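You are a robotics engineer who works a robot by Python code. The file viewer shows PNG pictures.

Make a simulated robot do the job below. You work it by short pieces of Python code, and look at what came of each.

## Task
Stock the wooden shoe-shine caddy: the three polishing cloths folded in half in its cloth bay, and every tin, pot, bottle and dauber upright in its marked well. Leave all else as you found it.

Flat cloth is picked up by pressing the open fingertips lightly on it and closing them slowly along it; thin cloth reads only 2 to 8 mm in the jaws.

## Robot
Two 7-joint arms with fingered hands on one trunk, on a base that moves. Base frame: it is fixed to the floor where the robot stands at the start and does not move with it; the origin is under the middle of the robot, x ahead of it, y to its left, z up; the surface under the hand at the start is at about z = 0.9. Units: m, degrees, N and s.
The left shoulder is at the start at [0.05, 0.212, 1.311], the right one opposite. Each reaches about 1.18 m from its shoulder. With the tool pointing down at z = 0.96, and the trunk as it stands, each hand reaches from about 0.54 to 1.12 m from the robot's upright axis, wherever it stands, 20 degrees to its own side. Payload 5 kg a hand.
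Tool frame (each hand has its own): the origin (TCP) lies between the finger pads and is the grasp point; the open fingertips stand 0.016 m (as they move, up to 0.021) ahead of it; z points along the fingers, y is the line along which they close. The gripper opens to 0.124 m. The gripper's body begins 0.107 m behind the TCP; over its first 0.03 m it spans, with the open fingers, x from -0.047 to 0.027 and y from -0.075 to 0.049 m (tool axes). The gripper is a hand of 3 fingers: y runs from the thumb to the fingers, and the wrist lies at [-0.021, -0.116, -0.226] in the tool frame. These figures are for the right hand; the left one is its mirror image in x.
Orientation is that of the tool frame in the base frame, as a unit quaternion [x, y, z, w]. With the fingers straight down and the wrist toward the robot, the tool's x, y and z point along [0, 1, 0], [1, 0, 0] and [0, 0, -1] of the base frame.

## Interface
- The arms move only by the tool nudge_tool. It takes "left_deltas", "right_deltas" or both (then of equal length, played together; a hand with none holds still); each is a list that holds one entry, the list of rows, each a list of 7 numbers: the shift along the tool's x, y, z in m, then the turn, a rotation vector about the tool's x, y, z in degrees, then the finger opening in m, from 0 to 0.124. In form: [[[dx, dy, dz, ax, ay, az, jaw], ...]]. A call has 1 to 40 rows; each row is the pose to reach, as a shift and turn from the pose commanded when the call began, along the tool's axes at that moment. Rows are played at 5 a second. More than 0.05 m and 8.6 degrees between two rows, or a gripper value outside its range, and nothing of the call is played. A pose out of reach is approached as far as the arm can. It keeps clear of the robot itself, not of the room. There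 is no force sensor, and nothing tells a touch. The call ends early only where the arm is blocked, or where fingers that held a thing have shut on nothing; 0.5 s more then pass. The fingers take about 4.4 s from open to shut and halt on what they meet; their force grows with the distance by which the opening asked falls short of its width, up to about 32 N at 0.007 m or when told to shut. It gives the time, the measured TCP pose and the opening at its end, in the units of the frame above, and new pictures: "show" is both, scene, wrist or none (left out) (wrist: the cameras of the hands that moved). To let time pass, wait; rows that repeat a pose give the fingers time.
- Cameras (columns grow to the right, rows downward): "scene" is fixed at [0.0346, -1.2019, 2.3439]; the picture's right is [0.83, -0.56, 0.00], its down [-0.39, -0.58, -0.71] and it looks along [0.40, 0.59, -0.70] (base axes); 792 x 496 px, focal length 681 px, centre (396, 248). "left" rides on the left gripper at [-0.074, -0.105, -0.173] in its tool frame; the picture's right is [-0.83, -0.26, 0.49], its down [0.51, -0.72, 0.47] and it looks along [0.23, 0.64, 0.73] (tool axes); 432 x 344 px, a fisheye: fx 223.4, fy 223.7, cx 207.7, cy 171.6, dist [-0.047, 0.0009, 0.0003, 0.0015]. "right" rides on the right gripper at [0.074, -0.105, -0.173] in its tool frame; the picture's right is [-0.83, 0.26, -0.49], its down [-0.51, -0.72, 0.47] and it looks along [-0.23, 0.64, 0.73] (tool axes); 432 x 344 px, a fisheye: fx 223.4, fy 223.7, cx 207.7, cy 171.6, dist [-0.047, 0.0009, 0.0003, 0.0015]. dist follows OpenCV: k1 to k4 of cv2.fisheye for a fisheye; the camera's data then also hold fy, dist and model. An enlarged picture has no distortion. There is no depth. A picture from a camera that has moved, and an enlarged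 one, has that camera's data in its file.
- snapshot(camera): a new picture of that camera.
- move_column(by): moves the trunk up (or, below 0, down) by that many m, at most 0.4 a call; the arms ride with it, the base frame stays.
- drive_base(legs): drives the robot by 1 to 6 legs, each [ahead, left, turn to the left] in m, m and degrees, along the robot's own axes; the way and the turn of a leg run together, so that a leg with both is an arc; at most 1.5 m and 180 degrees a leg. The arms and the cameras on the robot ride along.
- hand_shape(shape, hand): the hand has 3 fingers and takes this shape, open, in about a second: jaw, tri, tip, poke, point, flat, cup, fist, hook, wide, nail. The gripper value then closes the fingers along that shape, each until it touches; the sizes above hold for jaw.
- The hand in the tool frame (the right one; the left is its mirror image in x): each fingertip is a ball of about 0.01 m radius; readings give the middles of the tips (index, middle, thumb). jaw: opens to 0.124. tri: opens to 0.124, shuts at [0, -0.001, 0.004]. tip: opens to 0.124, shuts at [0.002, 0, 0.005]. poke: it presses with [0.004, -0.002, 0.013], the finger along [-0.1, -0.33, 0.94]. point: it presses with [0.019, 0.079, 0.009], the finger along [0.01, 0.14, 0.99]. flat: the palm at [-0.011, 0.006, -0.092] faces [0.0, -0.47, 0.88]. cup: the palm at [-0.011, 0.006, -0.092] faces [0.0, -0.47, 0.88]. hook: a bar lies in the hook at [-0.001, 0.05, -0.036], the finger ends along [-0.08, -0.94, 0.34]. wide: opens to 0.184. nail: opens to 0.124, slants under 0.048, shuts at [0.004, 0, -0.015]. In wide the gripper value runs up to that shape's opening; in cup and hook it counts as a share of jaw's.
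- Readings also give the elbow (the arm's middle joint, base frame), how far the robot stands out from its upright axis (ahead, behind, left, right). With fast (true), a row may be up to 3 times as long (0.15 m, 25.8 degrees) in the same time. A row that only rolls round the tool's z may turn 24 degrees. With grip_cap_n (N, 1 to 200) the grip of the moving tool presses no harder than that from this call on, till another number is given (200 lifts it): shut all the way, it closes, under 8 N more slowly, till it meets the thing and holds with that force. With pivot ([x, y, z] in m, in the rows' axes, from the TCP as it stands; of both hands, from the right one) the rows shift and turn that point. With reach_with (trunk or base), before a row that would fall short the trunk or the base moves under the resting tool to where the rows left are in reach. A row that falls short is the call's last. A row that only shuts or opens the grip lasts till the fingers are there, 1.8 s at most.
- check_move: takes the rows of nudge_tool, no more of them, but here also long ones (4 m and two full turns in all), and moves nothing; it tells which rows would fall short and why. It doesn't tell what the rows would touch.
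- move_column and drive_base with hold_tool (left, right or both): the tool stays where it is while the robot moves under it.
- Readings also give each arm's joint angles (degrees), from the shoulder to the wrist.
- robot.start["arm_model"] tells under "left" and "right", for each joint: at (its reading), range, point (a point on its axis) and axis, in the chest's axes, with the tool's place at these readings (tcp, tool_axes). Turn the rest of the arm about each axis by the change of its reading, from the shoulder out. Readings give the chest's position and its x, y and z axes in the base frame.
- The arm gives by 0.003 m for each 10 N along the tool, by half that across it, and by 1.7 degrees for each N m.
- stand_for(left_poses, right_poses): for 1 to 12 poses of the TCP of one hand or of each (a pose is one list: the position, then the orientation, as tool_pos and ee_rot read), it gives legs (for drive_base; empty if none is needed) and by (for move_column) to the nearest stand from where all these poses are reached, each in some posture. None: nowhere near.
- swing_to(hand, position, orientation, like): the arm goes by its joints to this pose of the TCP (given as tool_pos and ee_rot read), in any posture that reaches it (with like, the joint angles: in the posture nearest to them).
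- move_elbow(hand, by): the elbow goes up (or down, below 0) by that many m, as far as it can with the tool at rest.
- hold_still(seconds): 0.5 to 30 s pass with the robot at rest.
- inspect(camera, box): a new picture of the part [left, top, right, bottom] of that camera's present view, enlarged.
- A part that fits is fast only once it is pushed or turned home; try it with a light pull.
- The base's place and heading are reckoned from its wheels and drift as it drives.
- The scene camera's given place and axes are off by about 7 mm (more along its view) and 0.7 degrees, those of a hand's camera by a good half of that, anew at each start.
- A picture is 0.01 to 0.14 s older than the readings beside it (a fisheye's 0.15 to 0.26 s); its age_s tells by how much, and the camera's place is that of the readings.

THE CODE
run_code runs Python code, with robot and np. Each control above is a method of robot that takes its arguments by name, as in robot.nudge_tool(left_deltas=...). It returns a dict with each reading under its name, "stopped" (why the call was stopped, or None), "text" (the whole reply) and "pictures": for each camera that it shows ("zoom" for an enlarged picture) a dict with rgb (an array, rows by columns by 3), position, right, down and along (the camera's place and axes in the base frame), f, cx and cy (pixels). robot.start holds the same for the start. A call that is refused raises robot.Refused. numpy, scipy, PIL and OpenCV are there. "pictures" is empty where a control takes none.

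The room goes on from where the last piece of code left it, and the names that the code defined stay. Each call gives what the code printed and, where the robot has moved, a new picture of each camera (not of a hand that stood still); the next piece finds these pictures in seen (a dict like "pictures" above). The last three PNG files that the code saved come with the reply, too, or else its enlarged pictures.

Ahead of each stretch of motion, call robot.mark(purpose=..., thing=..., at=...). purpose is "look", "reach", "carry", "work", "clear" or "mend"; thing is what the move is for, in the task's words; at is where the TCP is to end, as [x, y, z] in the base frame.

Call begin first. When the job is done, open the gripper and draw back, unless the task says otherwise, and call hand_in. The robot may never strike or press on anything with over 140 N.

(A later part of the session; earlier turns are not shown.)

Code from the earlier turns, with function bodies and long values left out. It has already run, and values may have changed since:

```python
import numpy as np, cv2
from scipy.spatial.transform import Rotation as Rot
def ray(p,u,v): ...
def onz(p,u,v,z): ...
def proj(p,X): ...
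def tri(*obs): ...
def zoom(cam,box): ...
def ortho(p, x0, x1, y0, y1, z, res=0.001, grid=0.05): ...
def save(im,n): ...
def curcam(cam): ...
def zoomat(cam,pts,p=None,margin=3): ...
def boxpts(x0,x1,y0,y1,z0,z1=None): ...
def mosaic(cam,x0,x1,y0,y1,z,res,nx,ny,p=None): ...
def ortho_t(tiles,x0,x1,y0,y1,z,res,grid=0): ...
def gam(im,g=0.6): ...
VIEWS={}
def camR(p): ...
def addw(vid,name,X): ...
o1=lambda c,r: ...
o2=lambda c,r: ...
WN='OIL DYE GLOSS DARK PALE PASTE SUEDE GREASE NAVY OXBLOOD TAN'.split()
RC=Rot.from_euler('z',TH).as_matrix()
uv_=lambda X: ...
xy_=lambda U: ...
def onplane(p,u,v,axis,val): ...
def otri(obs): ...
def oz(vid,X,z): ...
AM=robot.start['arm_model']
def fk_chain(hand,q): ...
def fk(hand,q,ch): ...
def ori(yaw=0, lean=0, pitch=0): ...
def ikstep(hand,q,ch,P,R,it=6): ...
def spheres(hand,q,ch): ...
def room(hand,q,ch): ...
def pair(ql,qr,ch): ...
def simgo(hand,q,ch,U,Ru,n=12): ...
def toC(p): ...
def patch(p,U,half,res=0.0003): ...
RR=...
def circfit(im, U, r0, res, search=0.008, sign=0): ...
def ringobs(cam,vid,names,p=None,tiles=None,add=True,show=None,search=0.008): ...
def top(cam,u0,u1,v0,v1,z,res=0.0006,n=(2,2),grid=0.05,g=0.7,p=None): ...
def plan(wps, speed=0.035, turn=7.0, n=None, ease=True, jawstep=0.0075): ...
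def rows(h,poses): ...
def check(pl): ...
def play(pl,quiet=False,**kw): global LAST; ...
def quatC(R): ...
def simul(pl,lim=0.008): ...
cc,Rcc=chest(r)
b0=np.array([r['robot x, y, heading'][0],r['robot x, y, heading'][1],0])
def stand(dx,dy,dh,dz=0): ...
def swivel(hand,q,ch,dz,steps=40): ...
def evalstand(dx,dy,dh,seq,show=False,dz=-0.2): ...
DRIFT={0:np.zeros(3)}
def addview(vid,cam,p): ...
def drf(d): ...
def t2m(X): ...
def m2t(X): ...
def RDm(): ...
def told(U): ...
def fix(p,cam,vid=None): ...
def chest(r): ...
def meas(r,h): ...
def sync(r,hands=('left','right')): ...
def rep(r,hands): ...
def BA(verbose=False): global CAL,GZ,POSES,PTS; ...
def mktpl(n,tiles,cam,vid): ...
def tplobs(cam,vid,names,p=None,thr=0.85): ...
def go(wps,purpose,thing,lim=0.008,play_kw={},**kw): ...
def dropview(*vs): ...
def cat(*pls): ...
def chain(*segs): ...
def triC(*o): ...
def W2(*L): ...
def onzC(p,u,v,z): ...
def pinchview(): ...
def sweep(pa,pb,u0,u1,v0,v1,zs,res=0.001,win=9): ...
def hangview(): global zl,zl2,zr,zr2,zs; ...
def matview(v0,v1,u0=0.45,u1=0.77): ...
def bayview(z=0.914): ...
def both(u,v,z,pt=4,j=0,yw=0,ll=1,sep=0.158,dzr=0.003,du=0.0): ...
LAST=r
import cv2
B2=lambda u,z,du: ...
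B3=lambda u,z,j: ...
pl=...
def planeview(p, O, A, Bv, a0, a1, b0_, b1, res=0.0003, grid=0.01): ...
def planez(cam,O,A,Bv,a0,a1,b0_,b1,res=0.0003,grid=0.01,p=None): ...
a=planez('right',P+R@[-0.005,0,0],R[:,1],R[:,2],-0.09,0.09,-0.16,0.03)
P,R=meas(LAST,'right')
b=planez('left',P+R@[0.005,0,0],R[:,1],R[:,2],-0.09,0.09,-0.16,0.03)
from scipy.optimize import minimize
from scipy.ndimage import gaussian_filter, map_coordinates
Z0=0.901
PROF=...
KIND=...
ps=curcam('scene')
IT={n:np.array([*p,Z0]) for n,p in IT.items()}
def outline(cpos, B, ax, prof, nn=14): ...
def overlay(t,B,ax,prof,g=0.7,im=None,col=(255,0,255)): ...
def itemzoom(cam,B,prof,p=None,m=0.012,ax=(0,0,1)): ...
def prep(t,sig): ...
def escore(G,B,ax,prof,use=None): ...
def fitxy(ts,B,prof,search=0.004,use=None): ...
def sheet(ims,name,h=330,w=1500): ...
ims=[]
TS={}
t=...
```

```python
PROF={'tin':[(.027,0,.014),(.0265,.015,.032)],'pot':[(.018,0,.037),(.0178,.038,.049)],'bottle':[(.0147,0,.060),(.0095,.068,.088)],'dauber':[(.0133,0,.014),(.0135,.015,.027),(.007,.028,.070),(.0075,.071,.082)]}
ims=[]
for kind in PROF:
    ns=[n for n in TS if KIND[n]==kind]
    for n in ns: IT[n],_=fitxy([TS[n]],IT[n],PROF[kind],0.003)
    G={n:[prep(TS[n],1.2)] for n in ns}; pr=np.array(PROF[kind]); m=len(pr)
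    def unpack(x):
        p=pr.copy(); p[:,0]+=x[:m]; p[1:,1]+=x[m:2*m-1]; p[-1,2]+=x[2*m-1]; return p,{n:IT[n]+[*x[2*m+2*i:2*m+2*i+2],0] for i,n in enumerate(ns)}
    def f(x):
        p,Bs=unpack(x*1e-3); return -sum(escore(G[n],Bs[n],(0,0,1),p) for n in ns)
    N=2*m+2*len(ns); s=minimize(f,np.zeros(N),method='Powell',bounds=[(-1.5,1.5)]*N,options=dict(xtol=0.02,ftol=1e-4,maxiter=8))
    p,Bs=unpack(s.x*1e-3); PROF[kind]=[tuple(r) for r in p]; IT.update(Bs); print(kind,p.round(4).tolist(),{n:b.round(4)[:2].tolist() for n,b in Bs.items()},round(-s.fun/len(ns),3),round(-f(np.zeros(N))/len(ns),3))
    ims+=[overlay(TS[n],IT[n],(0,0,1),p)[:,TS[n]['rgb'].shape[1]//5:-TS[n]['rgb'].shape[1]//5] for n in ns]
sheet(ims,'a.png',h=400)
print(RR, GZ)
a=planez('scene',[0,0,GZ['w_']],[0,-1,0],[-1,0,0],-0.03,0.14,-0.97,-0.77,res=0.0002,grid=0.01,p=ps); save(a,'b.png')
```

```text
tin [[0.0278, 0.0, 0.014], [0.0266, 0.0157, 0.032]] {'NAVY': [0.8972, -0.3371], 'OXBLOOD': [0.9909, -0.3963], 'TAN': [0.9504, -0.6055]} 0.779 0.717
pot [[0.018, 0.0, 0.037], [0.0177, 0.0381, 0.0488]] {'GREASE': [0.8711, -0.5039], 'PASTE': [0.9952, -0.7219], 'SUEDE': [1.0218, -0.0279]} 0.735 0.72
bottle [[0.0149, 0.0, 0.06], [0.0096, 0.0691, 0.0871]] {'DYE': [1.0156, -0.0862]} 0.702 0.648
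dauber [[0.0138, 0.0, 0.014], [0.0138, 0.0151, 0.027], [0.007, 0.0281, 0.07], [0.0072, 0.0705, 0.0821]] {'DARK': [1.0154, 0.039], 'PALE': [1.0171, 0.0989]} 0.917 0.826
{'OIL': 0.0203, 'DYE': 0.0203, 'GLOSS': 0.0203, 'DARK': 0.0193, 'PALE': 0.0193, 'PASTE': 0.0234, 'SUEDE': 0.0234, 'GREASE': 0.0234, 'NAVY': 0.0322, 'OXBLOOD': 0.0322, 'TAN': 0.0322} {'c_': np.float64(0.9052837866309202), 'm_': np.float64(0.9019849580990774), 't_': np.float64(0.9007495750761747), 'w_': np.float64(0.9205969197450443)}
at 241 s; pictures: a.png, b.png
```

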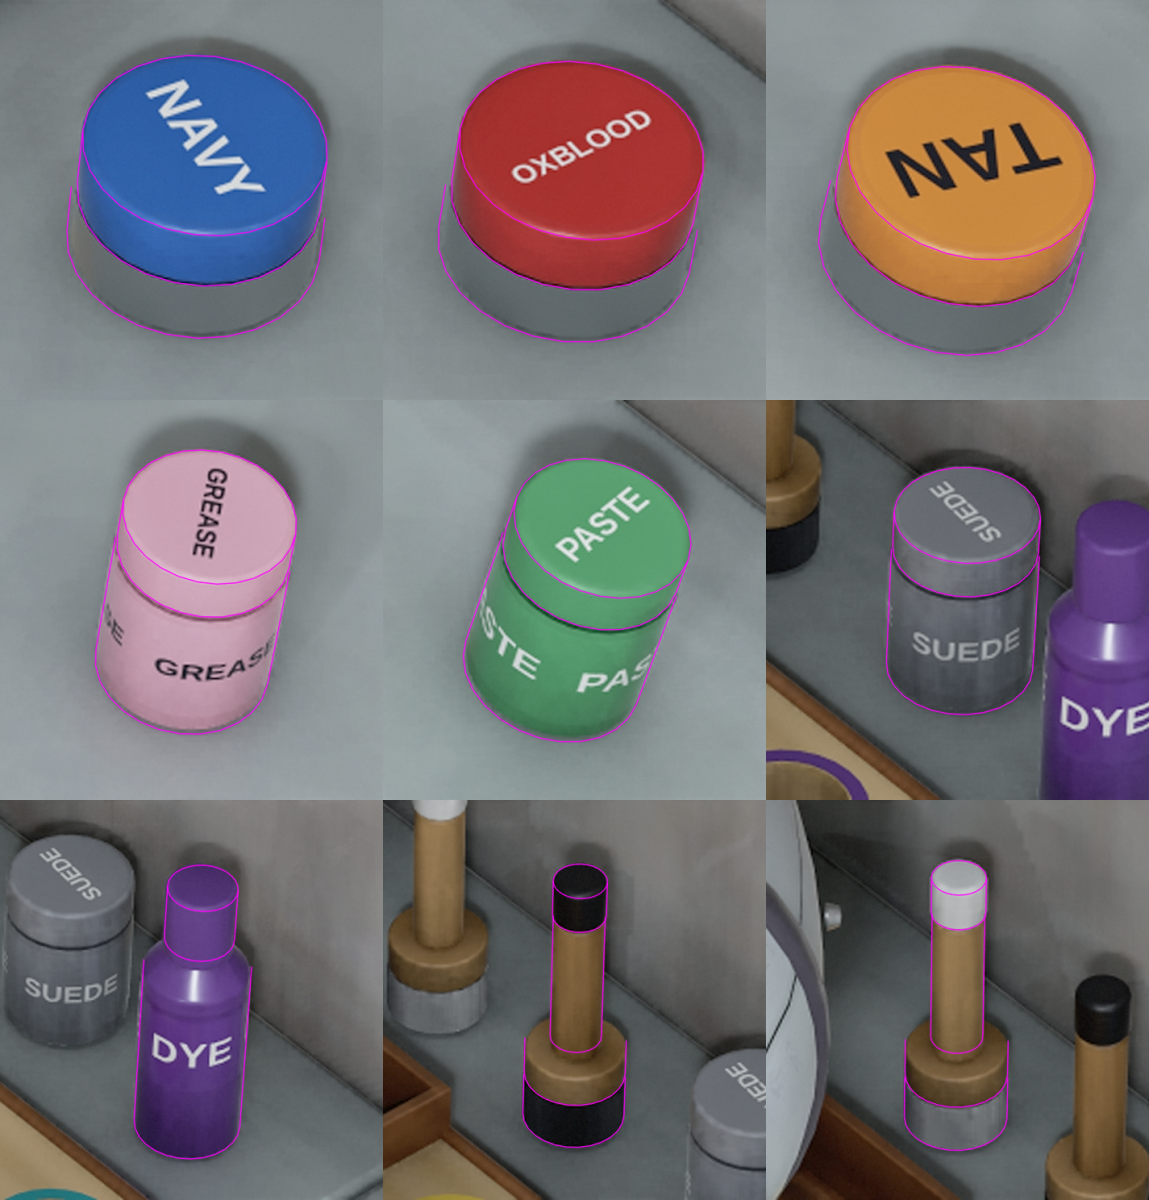

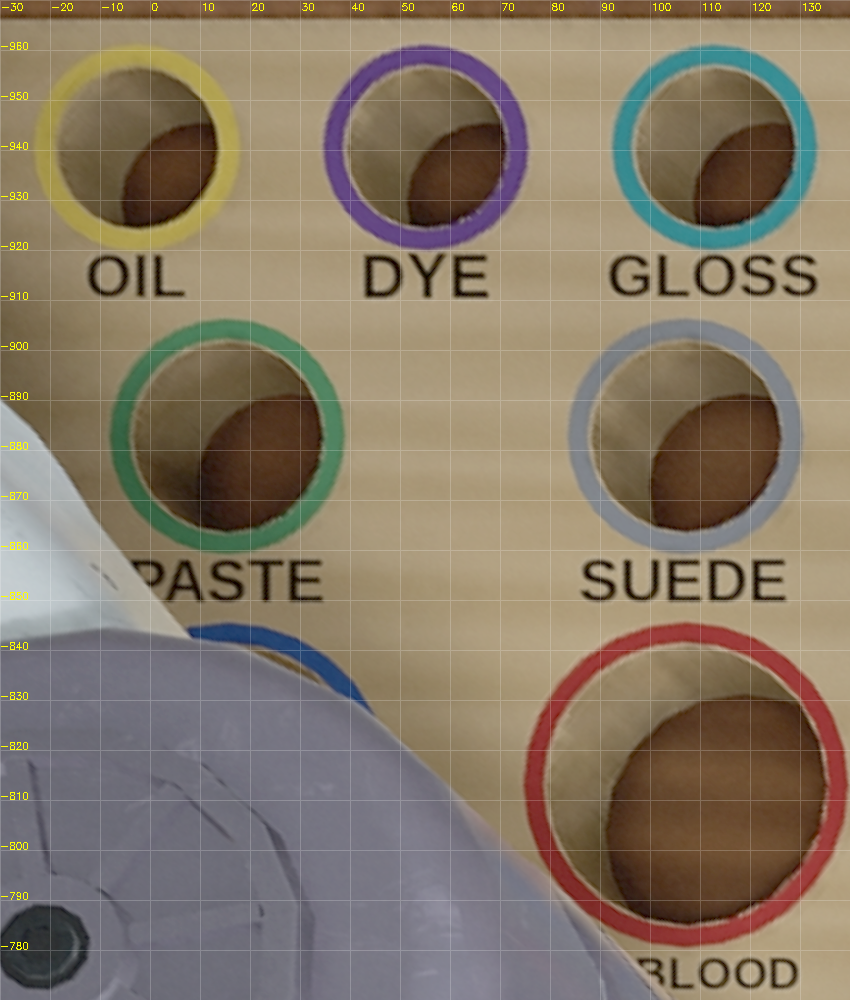

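```python
PROF['tin']=[(.0271,0,.0145),(.0266,.0157,.032)]; PROF['dauber']=[(.0137,0,.014),(.0138,.015,.027),(.007,.028,.070),(.0072,.0705,.082)]; PROF['bottle']=[(.0148,0,.060),(.0096,.069,.0875)]
ZB=0.9206; ZF=0.9046
def well(n): return uv_(PTS['w_'+n])
def handsph(h,w):
    s=1 if h=='right' else -1; yt=w/2+.0108; L=[]
    for x in (.009,-.016):
        yp=.053+(yt-.038)*.55
        L+=[(x,yt,.005,.01,'tip'),(x,yt+.008,-.012,.012,'dip'),(x,(yt+.008+yp)/2,-.024,.011,'mid'),(x,yp,-.035,.0125,'pip'),(x,(yp+.04)/2,-.06,.013,'prox')]
    for x in (.013,-.019):
        for y,z in ((.034,-.09),(.012,-.105),(-.01,-.12),(-.035,-.135),(-.06,-.15)): L.append((x,y,z,.018,'palm'))
    ym=.053+(yt-.038)*.45
    L+=[(0,-yt,.003,.01,'ttip'),(0,-yt-.008,-.015,.012,'tip_ip'),(0,-(yt+.008+ym)/2,-.035,.012,'tprox'),(0,-ym,-.055,.015,'tmcp'),(0,-.04-(yt-.038)*.25,-.088,.027,'tmeta')]
    L+=[(.074,-.108,-.178,.025,'cam'),(-.01,-.085,-.185,.04,'base'),(-.021,-.116,-.226,.05,'wrist')]
    return np.array([[s*l[0],l[1],l[2]] for l in L]),np.array([l[3] for l in L]),[l[4] for l in L]
def dcyl(C,B,prof):
    rr=np.linalg.norm(C[:,:2]-B[:2],axis=1); out=[]
    for r,h0,h1 in prof: out.append(np.hypot(np.maximum(rr-r,0),np.maximum(C[:,2]-B[2]-h1-(0.005 if r>.014 and h1>.055 else 0),0)))
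    return np.min(out,0)
def dbox(C,lo,hi): return np.linalg.norm(np.maximum(np.maximum(np.array(lo)-C,C-np.array(hi)),0),axis=1)
def clear(h,U,R,w,items=None,skip=()):
    items=IT if items is None else items
    S,r,nm=handsph(h,w); C=np.array(U)+S@R.T
    d={'wall':1.06-C[:,0],'side':.353-C[:,1],'top':C[:,2]-Z0,'block':dbox(C,(.76,-.262,.9),(.972,.04,ZB+.0005)),'bay':dbox(C,(.76,.034,.9),(.972,.34,.936))}
    for n,B in items.items():
        if n not in skip: d[n]=dcyl(C,B,PROF[KIND[n]])
    return {k:(round(float((v-r).min()),4),nm[(v-r).argmin()]) for k,v in d.items()}
def worst(d,lim=.02): return sorted([(v[0],k,v[1]) for k,v in d.items() if v[0]<lim])
GR={'tin':(.0266,.0245),'pot':(.0177,.040),'bottle':(.0096,.078),'dauber':(.007,.070)}  # grip radius, tip height over the item's bottom
def axis_in_tool(h,kind):
    r=GR[kind][0]+.01; return np.array([(-.0035 if h=='right' else .0035),(np.sqrt(r*r-.0035**2)-np.sqrt(r*r-.0125**2))/2,.0042])
def gpose(h,n,B,yaw,lean=0,pitch=0,dz=0):
    R=ori(yaw,lean,pitch); return np.array(B)+[0,0,GR[KIND[n]][1]+dz]-R@axis_in_tool(h,KIND[n]),R
def gw(n): r=GR[KIND[n]][0]+.01; return np.sqrt(r*r-.0035**2)+np.sqrt(r*r-.0125**2)-.0216
for n in ['NAVY','OXBLOOD','TAN','GREASE','PASTE']:
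    for yaw in (0,-30,-50,-65): print(n,yaw,worst(clear('right',*gpose('right',n,IT[n],yaw),gw(n)+.016,skip=[n]+(['NAVY'] if n=='OXBLOOD' else []))))
for n,sk in [('DYE',[]),('PALE',[]),('DARK',['PALE']),('SUEDE',['DARK','DYE','PALE']),('GLOSS',['PALE']),('OIL',['GLOSS'])]:
    for yaw,lean in ((60,8),(65,10),(70,8),(70,12),(75,15),(80,18)): print(n,yaw,lean,round(gw(n),4),worst(clear('left',*gpose('left',n,IT[n],yaw,-lean),gw(n)+.014,skip=[n]+sk)),end='\n')
print(ori(70,-10)[:,2])
```

```text
NAVY 0 [(0.0137, 'top', 'tip')]
NAVY -30 [(0.0137, 'top', 'tip')]
NAVY -50 [(0.0137, 'top', 'tip')]
NAVY -65 [(0.0137, 'top', 'tip')]
OXBLOOD 0 [(0.0016, 'wall', 'pip'), (0.0137, 'top', 'tip')]
OXBLOOD -30 [(0.0027, 'wall', 'pip'), (0.0137, 'top', 'tip')]
OXBLOOD -50 [(0.0117, 'wall', 'pip'), (0.0137, 'top', 'tip')]
OXBLOOD -65 [(0.0137, 'top', 'tip'), (0.0199, 'wall', 'cam')]
TAN 0 [(0.0137, 'top', 'tip')]
TAN -30 [(0.0137, 'top', 'tip')]
TAN -50 [(0.0137, 'top', 'tip')]
TAN -65 [(0.0137, 'top', 'tip')]
GREASE 0 []
GREASE -30 []
GREASE -50 []
GREASE -65 []
PASTE 0 [(0.0028, 'wall', 'pip')]
PASTE -30 [(0.0032, 'wall', 'pip')]
PASTE -50 [(0.0109, 'wall', 'pip')]
PASTE -65 [(0.0158, 'wall', 'cam')]
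DYE 60 8 0.0128 [(0.0042, 'wall', 'pip')]
DYE 65 10 0.0128 [(0.0086, 'wall', 'pip')]
DYE 70 8 0.0128 [(0.0087, 'wall', 'cam')]
DYE 70 12 0.0128 [(0.0132, 'wall', 'pip')]
DYE 75 15 0.0128 [(0.0168, 'wall', 'tip')]
DYE 80 18 0.0128 [(0.0186, 'wall', 'tip')]
PALE 60 8 0.0066 [(0.0038, 'wall', 'pip'), (0.0166, 'DARK', 'tip_ip')]
PALE 65 10 0.0066 [(0.008, 'wall', 'pip'), (0.0151, 'DARK', 'tip_ip')]
PALE 70 8 0.0066 [(0.0074, 'wall', 'cam'), (0.013, 'DARK', 'tip_ip')]
PALE 70 12 0.0066 [(0.0125, 'wall', 'pip'), (0.0138, 'DARK', 'tip_ip')]
PALE 75 15 0.0066 [(0.0128, 'DARK', 'tip_ip'), (0.0163, 'wall', 'tip')]
PALE 80 18 0.0066 [(0.0118, 'DARK', 'tip_ip'), (0.0177, 'wall', 'tip')]
DARK 60 8 0.0066 [(0.0055, 'wall', 'pip')]
DARK 65 10 0.0066 [(0.0097, 'wall', 'pip')]
DARK 70 8 0.0066 [(0.0091, 'wall', 'cam')]
DARK 70 12 0.0066 [(0.0142, 'wall', 'pip')]
DARK 75 15 0.0066 [(0.0179, 'wall', 'tip')]
DARK 80 18 0.0066 [(0.0194, 'wall', 'tip')]
SUEDE 60 8 0.0306 [(-0.0047, 'wall', 'pip')]
SUEDE 65 10 0.0306 [(0.0001, 'wall', 'pip')]
SUEDE 70 8 0.0306 [(0.0023, 'wall', 'cam')]
SUEDE 70 12 0.0306 [(0.0043, 'wall', 'dip')]
SUEDE 75 15 0.0306 [(0.0082, 'wall', 'tip')]
SUEDE 80 18 0.0306 [(0.0108, 'wall', 'tip')]
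GLOSS 60 8 0.0128 [(0.0088, 'wall', 'pip')]
GLOSS 65 10 0.0128 [(0.0132, 'wall', 'pip')]
GLOSS 70 8 0.0128 [(0.0134, 'wall', 'cam')]
GLOSS 70 12 0.0128 [(0.0179, 'wall', 'pip')]
GLOSS 75 15 0.0128 []
GLOSS 80 18 0.0128 []
OIL 60 8 0.0128 [(-0.0032, 'wall', 'pip'), (0.0181, 'side', 'palm')]
OIL 65 10 0.0128 [(0.0012, 'wall', 'pip'), (0.0177, 'side', 'palm')]
OIL 70 8 0.0128 [(0.0014, 'wall', 'cam'), (0.0187, 'side', 'pip')]
OIL 70 12 0.0128 [(0.0059, 'wall', 'pip'), (0.0178, 'side', 'pip')]
OIL 75 15 0.0128 [(0.0094, 'wall', 'tip'), (0.0179, 'side', 'pip')]
OIL 80 18 0.0128 [(0.0112, 'wall', 'tip'), (0.0187, 'side', 'pip')]
[ 0.16317591 -0.05939117 -0.98480775]
at 241 s; pictures: none, as the robot has not moved
```

```python
ch0=chest(LAST); bnow=t2m([*LAST['robot x, y, heading'][:2],0]); print(uv_(bnow),uv_(ch0[0]))
def standU(u,v,hd):
    Rz=Rot.from_euler('z',hd+6.04-20.06,degrees=True).as_matrix(); return (xy_([u,v,0])+Rz@(ch0[0]-bnow),Rz@ch0[1])
def ev(h,q,ch,U,R):
    q,e=simgo(h,q,ch,U,R,8); rg=np.array(AM[h]['range']); mg=np.minimum(q-rg[:,0],rg[:,1]-q); rm=room(h,q,ch)
    return q,e,mg.min(),mg.argmin()+1,rm['side'][0]
WB=lambda n: np.array([*well(n)[:2],ZF])
for st in [(.06,-.27,0),(.09,-.27,0),(.09,-.27,14),(.09,-.33,0),(.09,-.22,0),(.09,-.22,-12),(.12,-.27,0)]:
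    ch=standU(*st); print(st)
    q=LAST['right_joint angles']; s='  R '
    for n,y in [('NAVY',-10),('OXBLOOD',-55),('TAN',-40),('GREASE',-30),('PASTE',-55)]:
        for B,yy in ((IT[n],y),(WB(n),0)):
            q,e,m,j,sd=ev('right',q,ch,*gpose('right',n,B,yy)); s+='%s e%.3f J4=%d m%d(j%d) |'%(n[:2],e,q[3],m,j)
    print(s)
    q=LAST['left_joint angles']; s='  L '
    for n in ['DYE','SUEDE','PALE','OIL']:
        for B,yy in ((IT[n],72),(WB(n),30)):
            q,e,m,j,sd=ev('left',q,ch,*gpose('left',n,B,yy,-12)); s+='%s e%.3f J4=%d m%d(j%d) s%.2f|'%(n[:2],e,q[3],m,j,sd)
    print(s,np.round(q))
    q=LAST['left_joint angles']; s='  LA '
    for n in ['DYE','SUEDE','PALE']:
        q,e,m,j,sd=ev('left',q,ch,*gpose('left',n,IT[n],-72,6)); s+='%s e%.3f J4=%d m%d(j%d) s%.2f|'%(n[:2],e,q[3],m,j,sd)
    print(s)
save(gam(robot.start['pictures']['scene']['rgb'],0.8),'a.png'); print(robot.start['stands out'])
save(gam(zoom('scene',[0,250,400,496])['rgb'],0.7),'b.png')
```

```text
[-0.0294864  -0.26932636  0.        ] [ 0.00196878 -0.26467645  1.3183    ]
(0.06, -0.27, 0)
  R NA e0.000 J4=89 m28(j5) |NA e0.000 J4=79 m23(j2) |OX e0.000 J4=60 m26(j6) |OX e0.000 J4=89 m26(j5) |TA e0.000 J4=78 m30(j5) |TA e0.000 J4=97 m25(j5) |GR e0.000 J4=96 m27(j5) |GR e0.000 J4=86 m29(j5) |PA e0.000 J4=60 m33(j5) |PA e0.000 J4=66 m20(j2) |
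  L DY e0.000 J4=62 m17(j6) s0.35|DY e0.000 J4=89 m23(j6) s0.27|SU e0.000 J4=61 m22(j6) s0.32|SU e0.000 J4=98 m22(j6) s0.29|PA e0.000 J4=63 m24(j6) s0.19|PA e0.000 J4=85 m20(j2) s0.35|OI e0.000 J4=52 m34(j6) s0.01|OI e0.000 J4=89 m25(j6) s0.25| [ 58.  10.  -4.  89.   1. -90.  35.]
  LA DY e0.000 J4=46 m28(j6) s0.24|SU e0.000 J4=38 m30(j6) s0.20|PA e0.000 J4=26 m24(j4) s0.08|
(0.09, -0.27, 0)
  R NA e0.000 J4=95 m27(j5) |NA e0.000 J4=83 m24(j2) |OX e0.000 J4=67 m22(j6) |OX e0.000 J4=94 m25(j5) |TA e0.000 J4=84 m29(j5) |TA e0.000 J4=101 m24(j5) |GR e0.000 J4=101 m27(j5) |GR e0.000 J4=91 m28(j5) |PA e0.000 J4=68 m32(j5) |PA e0.000 J4=72 m22(j2) |
  L DY e0.000 J4=70 m14(j6) s0.35|DY e0.000 J4=95 m21(j6) s0.26|SU e0.000 J4=69 m19(j6) s0.32|SU e0.000 J4=103 m19(j6) s0.29|PA e0.000 J4=71 m21(j6) s0.19|PA e0.000 J4=91 m20(j6) s0.35|OI e0.000 J4=61 m30(j6) s0.01|OI e0.000 J4=94 m22(j6) s0.24| [ 55.  11.  -4.  95.   2. -93.  35.]
  LA DY e0.000 J4=56 m25(j6) s0.23|SU e0.000 J4=50 m27(j6) s0.20|PA e0.000 J4=42 m24(j6) s0.08|
(0.09, -0.27, 14)
  R NA e0.000 J4=104 m25(j5) |NA e0.000 J4=93 m25(j5) |OX e0.000 J4=79 m20(j6) |OX e0.000 J4=103 m24(j5) |TA e0.000 J4=93 m29(j5) |TA e0.000 J4=110 m23(j5) |GR e0.000 J4=109 m26(j5) |GR e0.000 J4=100 m27(j5) |PA e0.000 J4=79 m33(j5) |PA e0.000 J4=83 m28(j5) |
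  L DY e0.000 J4=56 m7(j2) s0.34|DY e0.000 J4=85 m20(j2) s0.28|SU e0.000 J4=54 m11(j2) s0.32|SU e0.000 J4=94 m19(j2) s0.30|PA e0.000 J4=57 m18(j2) s0.19|PA e0.000 J4=81 m8(j2) s0.34|OI e0.000 J4=45 m27(j2) s0.01|OI e0.000 J4=85 m21(j2) s0.26| [ 61.  -1. -13.  85.  -1. -88.  33.]
  LA DY e0.000 J4=37 m20(j2) s0.25|SU e0.000 J4=26 m22(j2) s0.21|PA e0.008 J4=3 m1(j4) s0.09|
(0.09, -0.33, 0)
  R NA e0.000 J4=92 m27(j5) |NA e0.000 J4=75 m17(j2) |OX e0.000 J4=63 m21(j6) |OX e0.000 J4=87 m25(j5) |TA e0.000 J4=85 m28(j5) |TA e0.000 J4=97 m25(j5) |GR e0.000 J4=100 m27(j5) |GR e0.000 J4=86 m28(j5) |PA e0.000 J4=70 m31(j5) |PA e0.000 J4=63 m14(j2) |
  L DY e0.000 J4=72 m15(j6) s0.38|DY e0.000 J4=94 m22(j6) s0.29|SU e0.000 J4=69 m21(j6) s0.32|SU e0.000 J4=103 m21(j6) s0.31|PA e0.000 J4=69 m23(j6) s0.19|PA e0.000 J4=93 m20(j6) s0.39|OI e0.000 J4=55 m34(j6) s0.01|OI e0.000 J4=93 m23(j6) s0.28| [ 55.  15.  -0.  93.   6. -91.  32.]
  LA DY e0.000 J4=54 m24(j6) s0.25|SU e0.000 J4=46 m27(j6) s0.21|PA e0.000 J4=32 m24(j6) s0.08|
(0.09, -0.22, 0)
  R NA e0.000 J4=96 m27(j5) |NA e0.000 J4=89 m25(j5) |OX e0.000 J4=70 m24(j6) |OX e0.000 J4=98 m24(j5) |TA e0.000 J4=83 m29(j5) |TA e0.000 J4=105 m24(j5) |GR e0.000 J4=101 m27(j5) |GR e0.000 J4=94 m28(j5) |PA e0.000 J4=65 m33(j5) |PA e0.000 J4=79 m28(j5) |
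  L DY e0.000 J4=68 m13(j6) s0.30|DY e0.000 J4=94 m20(j6) s0.24|SU e0.000 J4=67 m18(j6) s0.30|SU e0.000 J4=102 m19(j6) s0.27|PA e0.000 J4=71 m19(j6) s0.19|PA e0.000 J4=89 m17(j2) s0.30|OI e0.000 J4=64 m27(j6) s0.01|OI e0.000 J4=95 m21(j6) s0.22| [ 56.   8.  -7.  95.  -1. -94.  38.]
  LA DY e0.000 J4=58 m27(j6) s0.20|SU e0.000 J4=53 m28(j6) s0.18|PA e0.000 J4=48 m24(j6) s0.08|
(0.09, -0.22, -12)
  R NA e0.000 J4=88 m28(j5) |NA e0.000 J4=81 m16(j2) |OX e0.000 J4=57 m28(j6) |OX e0.000 J4=91 m25(j5) |TA e0.000 J4=74 m30(j5) |TA e0.000 J4=97 m25(j5) |GR e0.000 J4=93 m27(j5) |GR e0.000 J4=86 m29(j5) |PA e0.000 J4=53 m33(j5) |PA e0.000 J4=69 m13(j2) |
  L DY e0.000 J4=78 m9(j6) s0.32|DY e0.000 J4=102 m17(j6) s0.23|SU e0.000 J4=77 m14(j6) s0.31|SU e0.000 J4=109 m16(j6) s0.25|PA e0.000 J4=81 m15(j6) s0.19|PA e0.000 J4=97 m16(j6) s0.32|OI e0.000 J4=73 m23(j6) s0.01|OI e0.000 J4=102 m18(j6) s0.21| [ 49.  17.   4. 103.   1. -97.  39.]
  LA DY e0.000 J4=69 m24(j6) s0.18|SU e0.000 J4=64 m26(j6) s0.16|PA e0.000 J4=59 m22(j6) s0.08|
(0.12, -0.27, 0)
  R NA e0.000 J4=100 m25(j5) |NA e0.000 J4=88 m25(j5) |OX e0.000 J4=74 m20(j6) |OX e0.000 J4=98 m24(j5) |TA e0.000 J4=90 m28(j5) |TA e0.000 J4=106 m23(j5) |GR e0.000 J4=106 m26(j5) |GR e0.000 J4=96 m27(j5) |PA e0.000 J4=75 m31(j5) |PA e0.000 J4=78 m23(j2) |
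  L DY e0.000 J4=77 m11(j6) s0.35|DY e0.000 J4=100 m18(j6) s0.26|SU e0.000 J4=76 m16(j6) s0.32|SU e0.000 J4=108 m17(j6) s0.28|PA e0.000 J4=78 m18(j6) s0.19|PA e0.000 J4=96 m17(j6) s0.35|OI e0.000 J4=68 m26(j6) s0.01|OI e0.000 J4=100 m20(j6) s0.24| [ 52.  12.  -3. 100.   2. -95.  35.]
  LA DY e0.000 J4=65 m23(j6) s0.21|SU e0.000 J4=59 m25(j6) s0.19|PA e0.000 J4=53 m21(j6) s0.08|
[0.86, 0.26, 0.41, 0.69]
at 241 s; pictures: a.png, b.png
```

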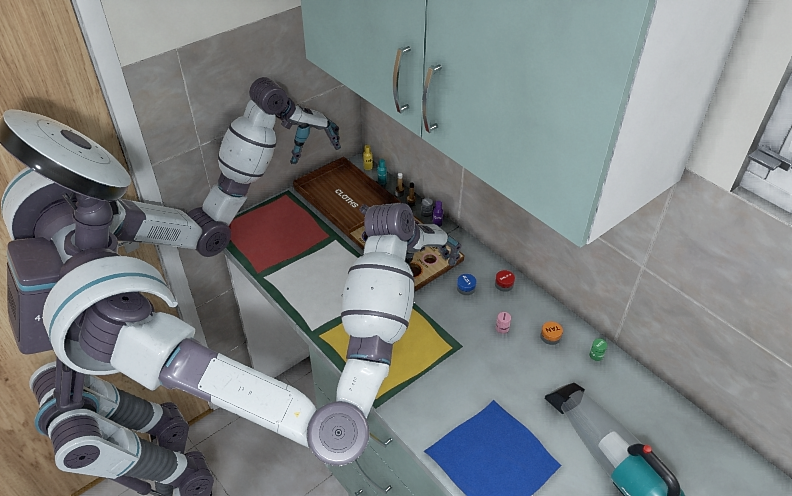

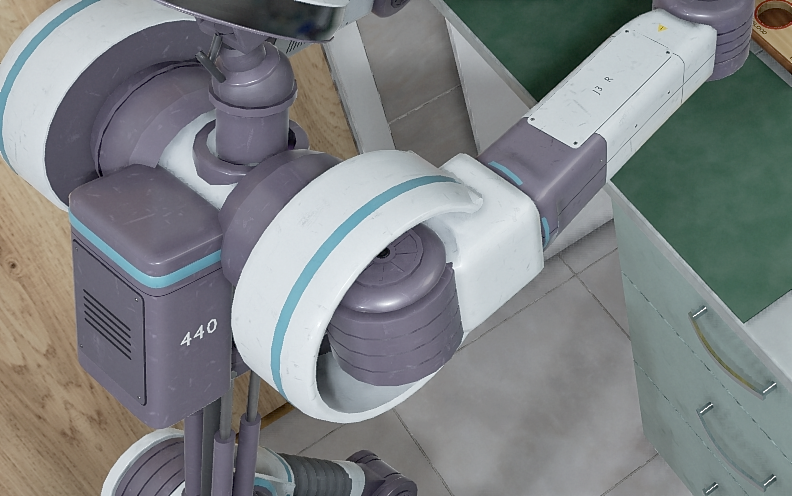

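```python
bU=uv_(bnow); hd=14.02; leg=[0.09,0,-10]
a=np.radians(hd+leg[2]/2); bN=bU+0.09*np.sinc(10/360)*np.array([np.cos(a),np.sin(a),0]); Rz=Rot.from_euler('z',leg[2],degrees=True).as_matrix()
Up,Rp=gpose('right','NAVY',IT['NAVY'],-5,dz=0.07)
Ur=bU+Rz.T@(Up-bN); Rr=Rz.T@Rp; print(bN,Up,Ur)
wps={'right':[([0.845,0.0,1.035],ori(18),.062),(Ur,Rr,.07)],'left':[([0.862,0.255,1.05],ori(-2,2),.04),([0.85,0.215,1.06],ori(-10,0),.03)]}
pl=plan(wps,speed=0.04)
ok=simul(pl)
# the held left tool while the base moves
q=LAST['left_joint angles']; q,e=simgo('left',q,ch0,*pl['left'][-1][:2])
for t in np.linspace(0,1,6):
    ch=standU(*(bU+(bN-bU)*t)[:2],hd-10*t); q,e=ikstep('left',q,ch,xy_(pl['left'][-1][0]),RC@pl['left'][-1][1]); print(np.round(q),room('left',q,ch))
if ok:
    robot.mark(purpose='reach',thing='NAVY tin',at=told(Ur)); r=play(pl)
```

```text
[ 0.05928785 -0.25523413  0.        ] [ 0.896476   -0.33348943  0.9997    ] [ 0.80857186 -0.20101659  0.9997    ]
rows 11 {('l', 'side'): (0.016, 'wrist', 1), 'pair': (0.021, 'cam', 'cam', 0)} {'right': [104.0, 39.0, -92.0, 96.0, -131.0, 71.0, -106.0], 'left': [79.0, 15.0, -11.0, 61.0, 33.0, -83.0, -19.0]}
[ 79.  15. -12.  61.  33. -83. -19.] {'side': (0.032, 'wrist'), 'back': (0.147, 'hand'), 'cab': (0.126, 'wrist'), 'top': (0.157, 'fore')}
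[ 76.  19. -10.  67.  34. -86. -17.] {'side': (0.032, 'wrist'), 'back': (0.147, 'hand'), 'cab': (0.126, 'wrist'), 'top': (0.138, 'elbow')}
[ 72.  21.  -8.  73.  34. -88. -16.] {'side': (0.032, 'wrist'), 'back': (0.147, 'hand'), 'cab': (0.126, 'wrist'), 'top': (0.118, 'elbow')}
[ 69.  24.  -6.  78.  35. -90. -14.] {'side': (0.032, 'wrist'), 'back': (0.147, 'hand'), 'cab': (0.127, 'wrist'), 'top': (0.1, 'elbow')}
[ 65.  27.  -3.  83.  36. -92. -13.] {'side': (0.032, 'wrist'), 'back': (0.147, 'hand'), 'cab': (0.127, 'wrist'), 'top': (0.083, 'elbow')}
[ 62.  29.  -0.  88.  37. -94. -11.] {'side': (0.032, 'wrist'), 'back': (0.147, 'hand'), 'cab': (0.127, 'wrist'), 'top': (0.068, 'elbow')}
t 243.7 chest [0.0303, -0.2596, 1.3184]
right U [ 0.8078 -0.2004  0.9994] err mm [-0.7  0.6 -0.3] deg [ 0.2 -0.2 -0.1] w 0.0679 q [102.7, 39.1, -90.6, 95.9, -131.5, 72.0, -106.7] elbow [ 0.517 -0.637  1.263]
   tips [[0.0094, 0.044, 0.0051], [-0.0157, 0.0437, 0.0045], [-0.0006, -0.0449, 0.0036]] z [0.9845, 0.985, 0.9856]
left U [0.8501 0.2148 1.0606] err mm [ 0.1 -0.2  0.6] deg [ 0.  -0.3  0.2] w 0.0307 q [79.1, 15.5, -11.5, 60.9, 32.9, -83.1, -18.8] elbow [0.345 0.163 1.106]
   tips [[-0.0082, 0.0255, 0.0046], [0.0153, 0.0251, 0.0048], [0.0, -0.0256, 0.0037]] z [1.0461, 1.0459, 1.0468]
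at 244 s; pictures: scene, right, left
```

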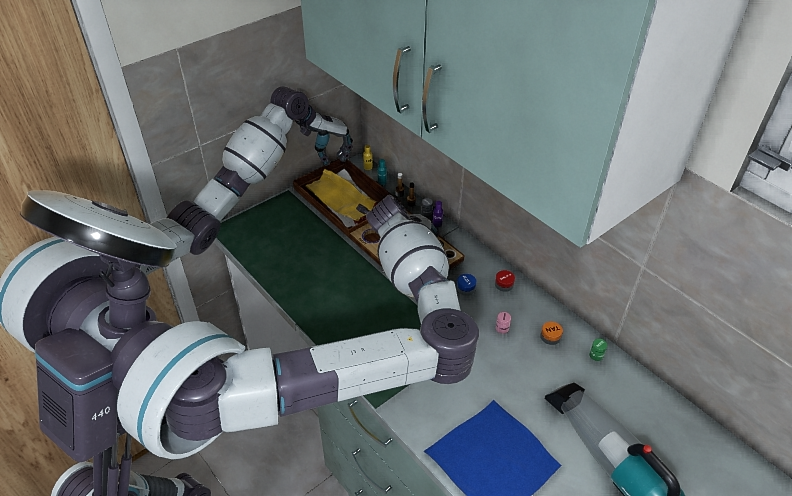

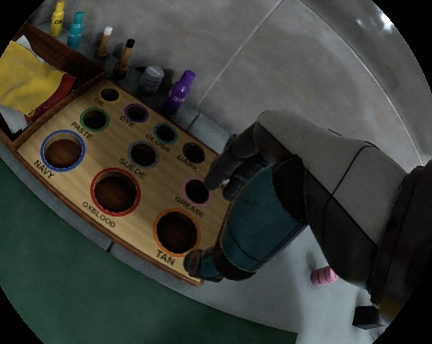

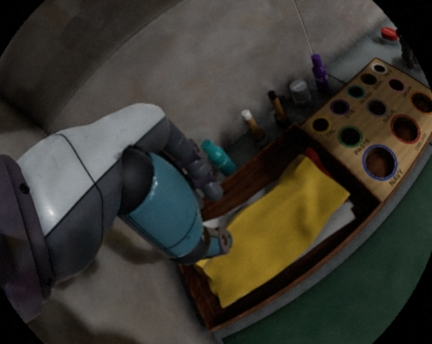

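```python
print(list(VIEWS)); print(WN)
ringobs('right','R_a',[n for n in WN if n not in ('PALE',)],show='b.png',search=0.004)
ringobs('left','L_a',WN,show='c.png',search=0.004)
BA()
for n in WN: print(n,well(n).round(4),end='; ')
save(gam(zoom('scene',[288,150,408,240])['rgb'],0.6),'a.png')
```

```text
['s', 'r0', 'l0', 'r1', 'l1', 'r4', 'l4']
['OIL', 'DYE', 'GLOSS', 'DARK', 'PALE', 'PASTE', 'SUEDE', 'GREASE', 'NAVY', 'OXBLOOD', 'TAN']
OIL [-1.7  0.5] 0.0205 0.95 | DYE [-1.6  0.4] 0.0205 1.75 | GLOSS [-1.4  0.5] 0.0204 1.74 | DARK [-1.2  0.5] 0.0195 2.35 | PASTE [-1.6  0.4] 0.0234 1.64 | SUEDE [-1.3  0.4] 0.0235 1.09 | GREASE [-1.1  0.4] 0.0235 0.86 | NAVY [-1.6  0.5] 0.0323 1.89 | OXBLOOD [-1.3  0.4] 0.0324 2.01 | TAN [-1.   0.2] 0.0324 1.28 | 
OIL [-0.3 -0.7] 0.0205 0.95 | DYE [-0.  -0.9] 0.0205 1.77 | GLOSS [ 0.2 -1. ] 0.0203 1.63 | DARK [ 0.4 -0.9] 0.0194 2.16 | PALE [ 0.5 -1. ] 0.0196 1.26 | PASTE [-0.1 -1.1] 0.0234 1.57 | SUEDE [ 0.  -1.2] 0.0235 1.03 | GREASE [ 0.3 -1.4] 0.0236 0.79 | NAVY [-0.4 -1.3] 0.0323 1.71 | OXBLOOD [-0.  -1.5] 0.0323 1.74 | TAN [ 0.5 -1.9] 0.0323 0.96 | 
rms 0.3 worst [('l0', 't_seam', 1.9), ('s', 'navyT', 1.3), ('r0', 't_seam', 1.1), ('s', 'oxT', 0.9)]
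scene [-0.9 -1.6 -0.4] [-0.02  0.03 -0.52]; left [-2.7  3.3 -1.4] [ 0.11 -0.3   0.3 ]; right [1.7 1.6 3.7] [-0.14 -0.11  0.04]; 
drift [-0.3 -2.2] -0.04 {'c_': (0.9054, 0.0021), 'm_': (0.9021, 0.0023), 't_': (0.901, 0.0021), 'w_': (0.9208, 0.002)}
r1 [-0.  -0.3 -0.5] [ 0.    0.04 -0.01]; l1 [-0.5 -0.2 -0.2] [ 0.01  0.   -0.  ]; r4 [-0.2 -0.6  0.6] [-0.01 -0.    0.03]; l4 [-0.3  0.3  0.8] [ 0.01 -0.07  0.02]; R_a [ 0.6 -0.2 -0.1] [ 0.01 -0.03 -0.02]; L_a [-0.1  0.5 -0.3] [ 0.03 -0.02 -0.05]; 
OIL [0.9399 0.0026 0.9208]; DYE [ 0.94   -0.0552  0.9208]; GLOSS [ 0.94   -0.1129  0.9208]; DARK [ 0.94   -0.1666  0.9208]; PALE [ 0.94   -0.2203  0.9208]; PASTE [ 0.8822 -0.0154  0.9208]; SUEDE [ 0.8822 -0.107   0.9208]; GREASE [ 0.8824 -0.1986  0.9208]; NAVY [ 0.8126 -0.0155  0.9208]; OXBLOOD [ 0.8126 -0.1071  0.9208]; TAN [ 0.8127 -0.1987  0.9208];
at 244 s; pictures: b.png, c.png, a.png
```

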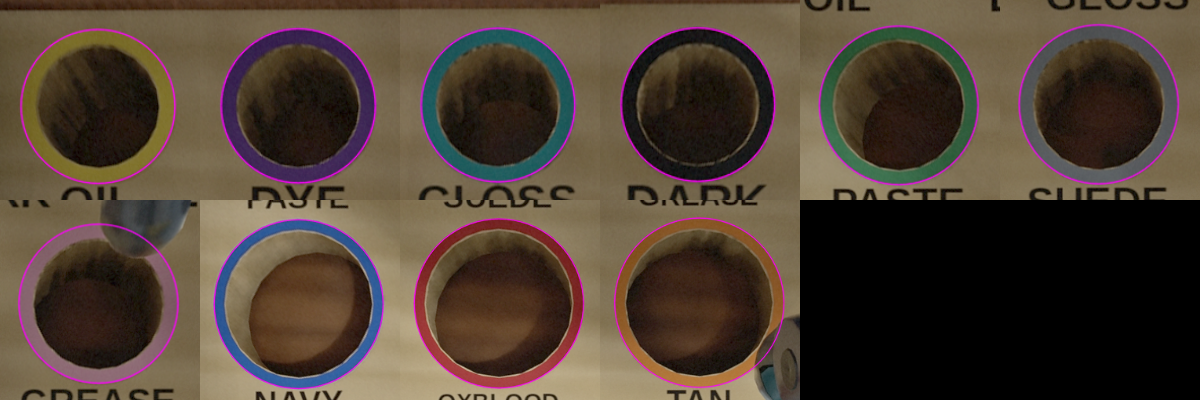

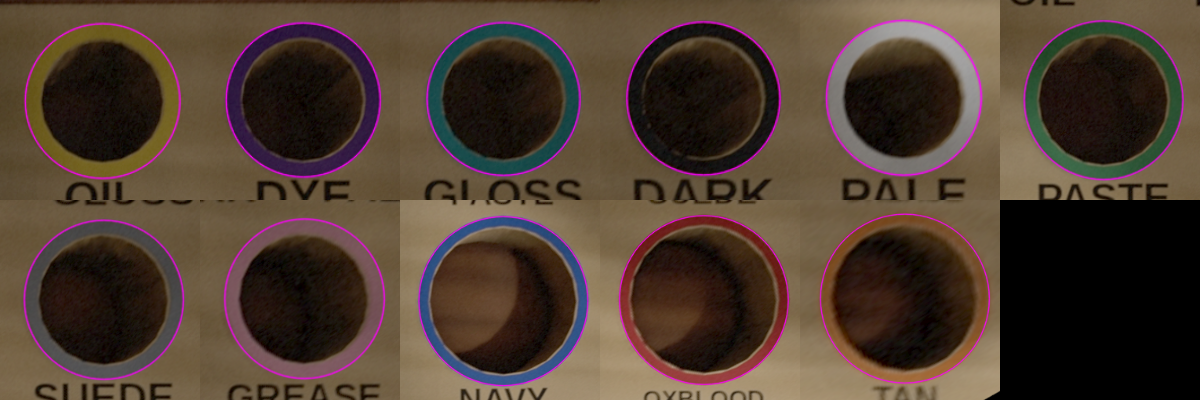

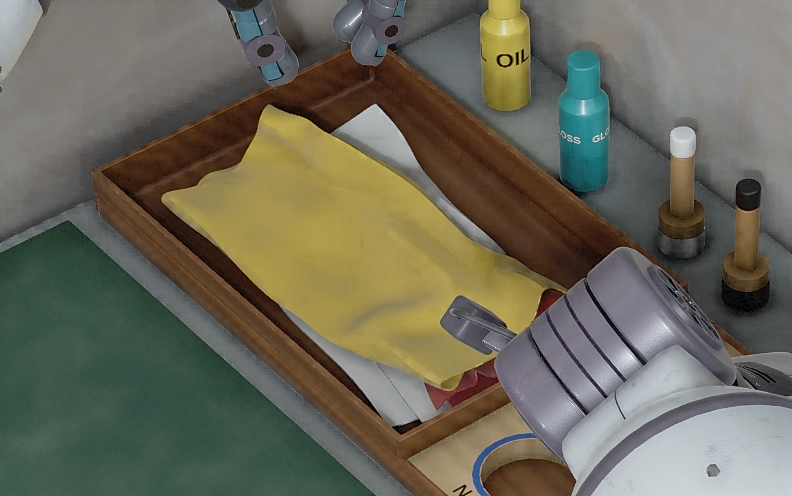

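```python
robot.mark(purpose='reach',thing='NAVY tin',at=told(Up))
r=robot.drive_base(legs=[[0.09,0,-10]],hold_tool='left')
print(r['stopped'],r['robot x, y, heading'],r['time_s'],r['chest position'])
STAND=2; DRIFT[2]=DRIFT[1].copy(); LAST=r; sync(r); rep(r,['left','right'])
print({h:room(h,r[h+'_joint angles'],chest(r)) for h in ('left','right')})
```

```text
None [0.0876, -0.2513, 9.5] 246.2 [0.1189, -0.2414, 1.3183]
left U [0.854  0.2117 1.0606] err mm [0. 0. 0.] deg [0. 0. 0.] w 0.0307 q [61.5, 29.2, -0.1, 88.4, 37.6, -93.9, -11.6] elbow [0.388 0.209 1.024]
   tips [[-0.0082, 0.0255, 0.0046], [0.0153, 0.0251, 0.0048], [0.0, -0.0256, 0.0037]] z [1.0461, 1.046, 1.0468]
right U [ 0.8966 -0.3373  1.0002] err mm [0. 0. 0.] deg [0. 0. 0.] w 0.0679 q [102.7, 39.0, -90.6, 95.8, -131.4, 72.0, -106.8] elbow [ 0.531 -0.713  1.263]
   tips [[0.0094, 0.044, 0.0051], [-0.0157, 0.0437, 0.0045], [-0.0006, -0.0449, 0.0036]] z [0.9853, 0.9859, 0.9864]
{'left': {'side': (0.033, 'fore'), 'back': (0.143, 'hand'), 'cab': (0.127, 'wrist'), 'top': (0.067, 'elbow')}, 'right': {'side': (0.581, 'cam'), 'back': (0.101, 'hand'), 'cab': (0.15, 'fore'), 'top': (0.117, 'hand')}}
at 246 s; pictures: scene, right, left
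```

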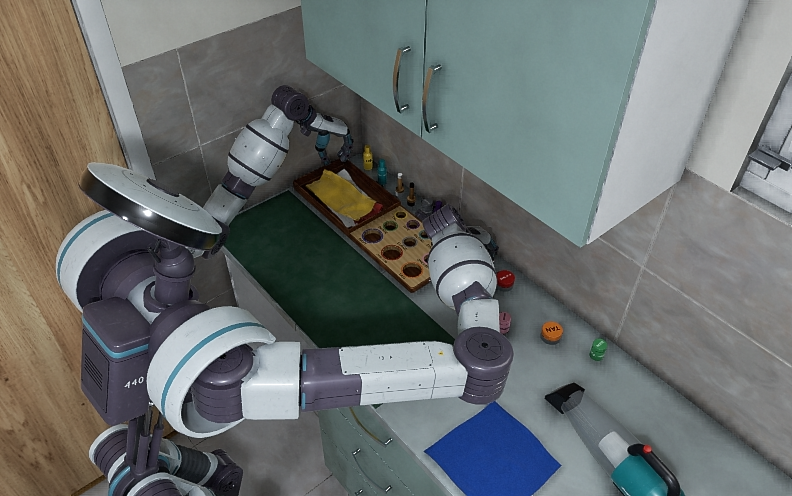

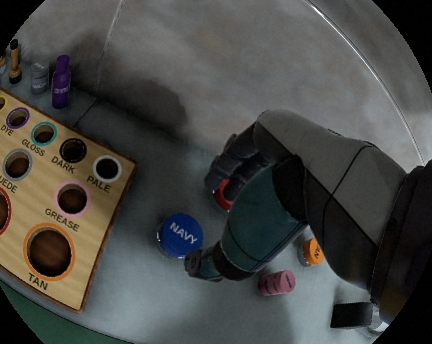

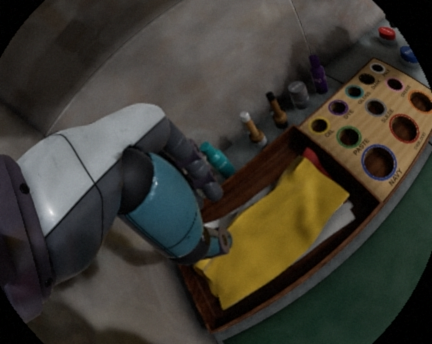

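```python
ringobs('right','R_b',['DYE','GLOSS','DARK','PALE','SUEDE','GREASE','TAN'],search=0.008)
ringobs('left','L_b',WN,search=0.008)
BA(); sync(LAST); rep(LAST,['left','right'])
for n in WN: print(n,well(n).round(4),end='; ')
print()
pr_=curcam('right'); ims=[]
for n in ['NAVY','GREASE']:
    t=itemzoom('right',IT[n],PROF[KIND[n]],pr_); B,s=fitxy([t],IT[n],PROF[KIND[n]],0.005); print(n,B.round(4),((B-IT[n])*1000).round(1),round(s,2)); ims.append(overlay(t,B,(0,0,1),PROF[KIND[n]]))
    if n=='NAVY': BN=B
sheet(ims,'b.png',h=420)
save(gam(zoom('scene',[340,185,400,230])['rgb'],0.55),'a.png')
```

```text
DYE [ 0.1 -2.3] 0.0205 1.74 | GLOSS [ 0.  -2.4] 0.0204 1.75 | DARK [-0.  -2.5] 0.0195 2.58 | PALE [-0.2 -2.7] 0.0196 1.44 | SUEDE [-0.  -2.4] 0.0235 1.06 | GREASE [-0.3 -2.4] 0.0236 0.91 | TAN [-0.3 -2. ] 0.0323 1.16 | 
OIL [ 1.5 -2.3] 0.0205 0.93 | DYE [ 1.3 -2.5] 0.0204 1.64 | GLOSS [ 1.4 -2.7] 0.0203 1.63 | DARK [ 1.3 -2.9] 0.0194 2.34 | PALE [ 1.5 -3.3] 0.0197 1.27 | PASTE [ 1.2 -2.3] 0.0234 1.47 | SUEDE [ 1.3 -2.8] 0.0235 0.96 | GREASE [ 1.2 -3.3] 0.0236 0.8 | NAVY [ 1.  -2.4] 0.0323 1.67 | OXBLOOD [ 1.  -2.9] 0.0324 1.67 | TAN [ 1.2 -3.5] 0.0324 0.87 | 
rms 0.28 worst [('l0', 't_seam', 1.9), ('s', 'navyT', 1.3), ('r0', 't_seam', 1.1), ('s', 'oxT', 0.9)]
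scene [-1.1 -1.5 -0.4] [-0.02  0.04 -0.52]; left [-2.6  3.3 -1.3] [ 0.13 -0.32  0.33]; right [1.6 1.6 3.8] [-0.13 -0.11  0.05]; 
drift [-0.7 -0.4] 0.04 {'c_': (0.9054, 0.0021), 'm_': (0.9022, 0.0023), 't_': (0.9011, 0.0021), 'w_': (0.9209, 0.002)}
r4 [-0.2 -0.7  0.6] [-0.01 -0.    0.03]; l4 [-0.2  0.4  0.9] [ 0.01 -0.07  0.03]; R_a [ 0.5 -0.3 -0. ] [ 0.01 -0.03 -0.03]; L_a [-0.1  0.5 -0.1] [ 0.02 -0.02 -0.04]; R_b [ 0.2  0.2 -0.2] [ 0.01 -0.01  0.03]; L_b [-0.2 -0.2 -0.5] [ 0.04  0.   -0.05]; 
left U [0.8534 0.2138 1.0606] err mm [0. 0. 0.] deg [0. 0. 0.] w 0.0307 q [61.5, 29.2, -0.1, 88.4, 37.6, -93.9, -11.6] elbow [0.387 0.211 1.024]
   tips [[-0.0082, 0.0255, 0.0046], [0.0153, 0.0251, 0.0048], [0.0, -0.0256, 0.0037]] z [1.0461, 1.046, 1.0468]
right U [ 0.8968 -0.3352  1.0002] err mm [0. 0. 0.] deg [0. 0. 0.] w 0.0679 q [102.7, 39.0, -90.6, 95.8, -131.4, 72.0, -106.8] elbow [ 0.532 -0.711  1.263]
   tips [[0.0094, 0.044, 0.0051], [-0.0157, 0.0437, 0.0045], [-0.0006, -0.0449, 0.0036]] z [0.9853, 0.9859, 0.9864]
OIL [0.94   0.0026 0.9208]; DYE [ 0.9401 -0.0552  0.9208]; GLOSS [ 0.9401 -0.1129  0.9208]; DARK [ 0.9401 -0.1667  0.9208]; PALE [ 0.9401 -0.2204  0.9208]; PASTE [ 0.8824 -0.0154  0.9208]; SUEDE [ 0.8824 -0.107   0.9208]; GREASE [ 0.8825 -0.1986  0.9209]; NAVY [ 0.8127 -0.0155  0.9209]; OXBLOOD [ 0.8127 -0.1071  0.9209]; TAN [ 0.8128 -0.1987  0.9209]; 
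NAVY [ 0.8964 -0.3375  0.901 ] [-0.8 -0.5  0. ] 0.76
GREASE [ 0.8704 -0.5035  0.901 ] [-0.8  0.4  0. ] 0.86
at 246 s; pictures: b.png, a.png
```

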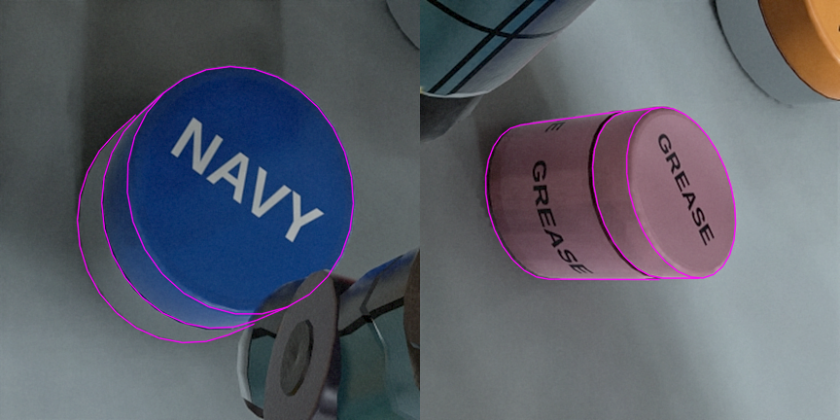

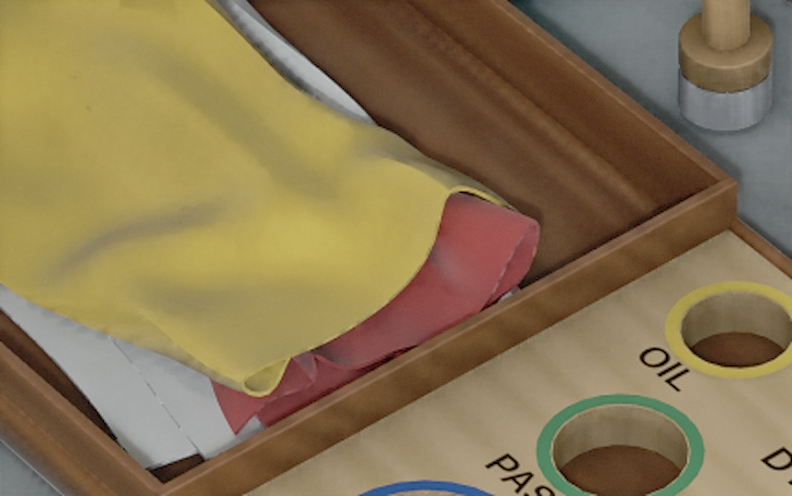

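```python
p0=fix(robot.start['pictures']['scene'],'scene')
save(gam(ortho_t([toC(p0)],0.42,0.80,-0.58,0.36,0.903,0.001,0.05),0.8),'a.png')
save(np.hstack([gam(zoom('scene',[364,195,384,212])['rgb'],0.55),gam(zoom('scene',[350,208,372,224])['rgb'],0.55)]),'b.png')
save(np.hstack([gam(zoom('left',[285,135,365,235])['rgb'],0.45),gam(zoom('left',[185,200,275,315])['rgb'],0.45)]),'c.png')
```

```text
at 246 s; pictures: a.png, b.png, c.png
```

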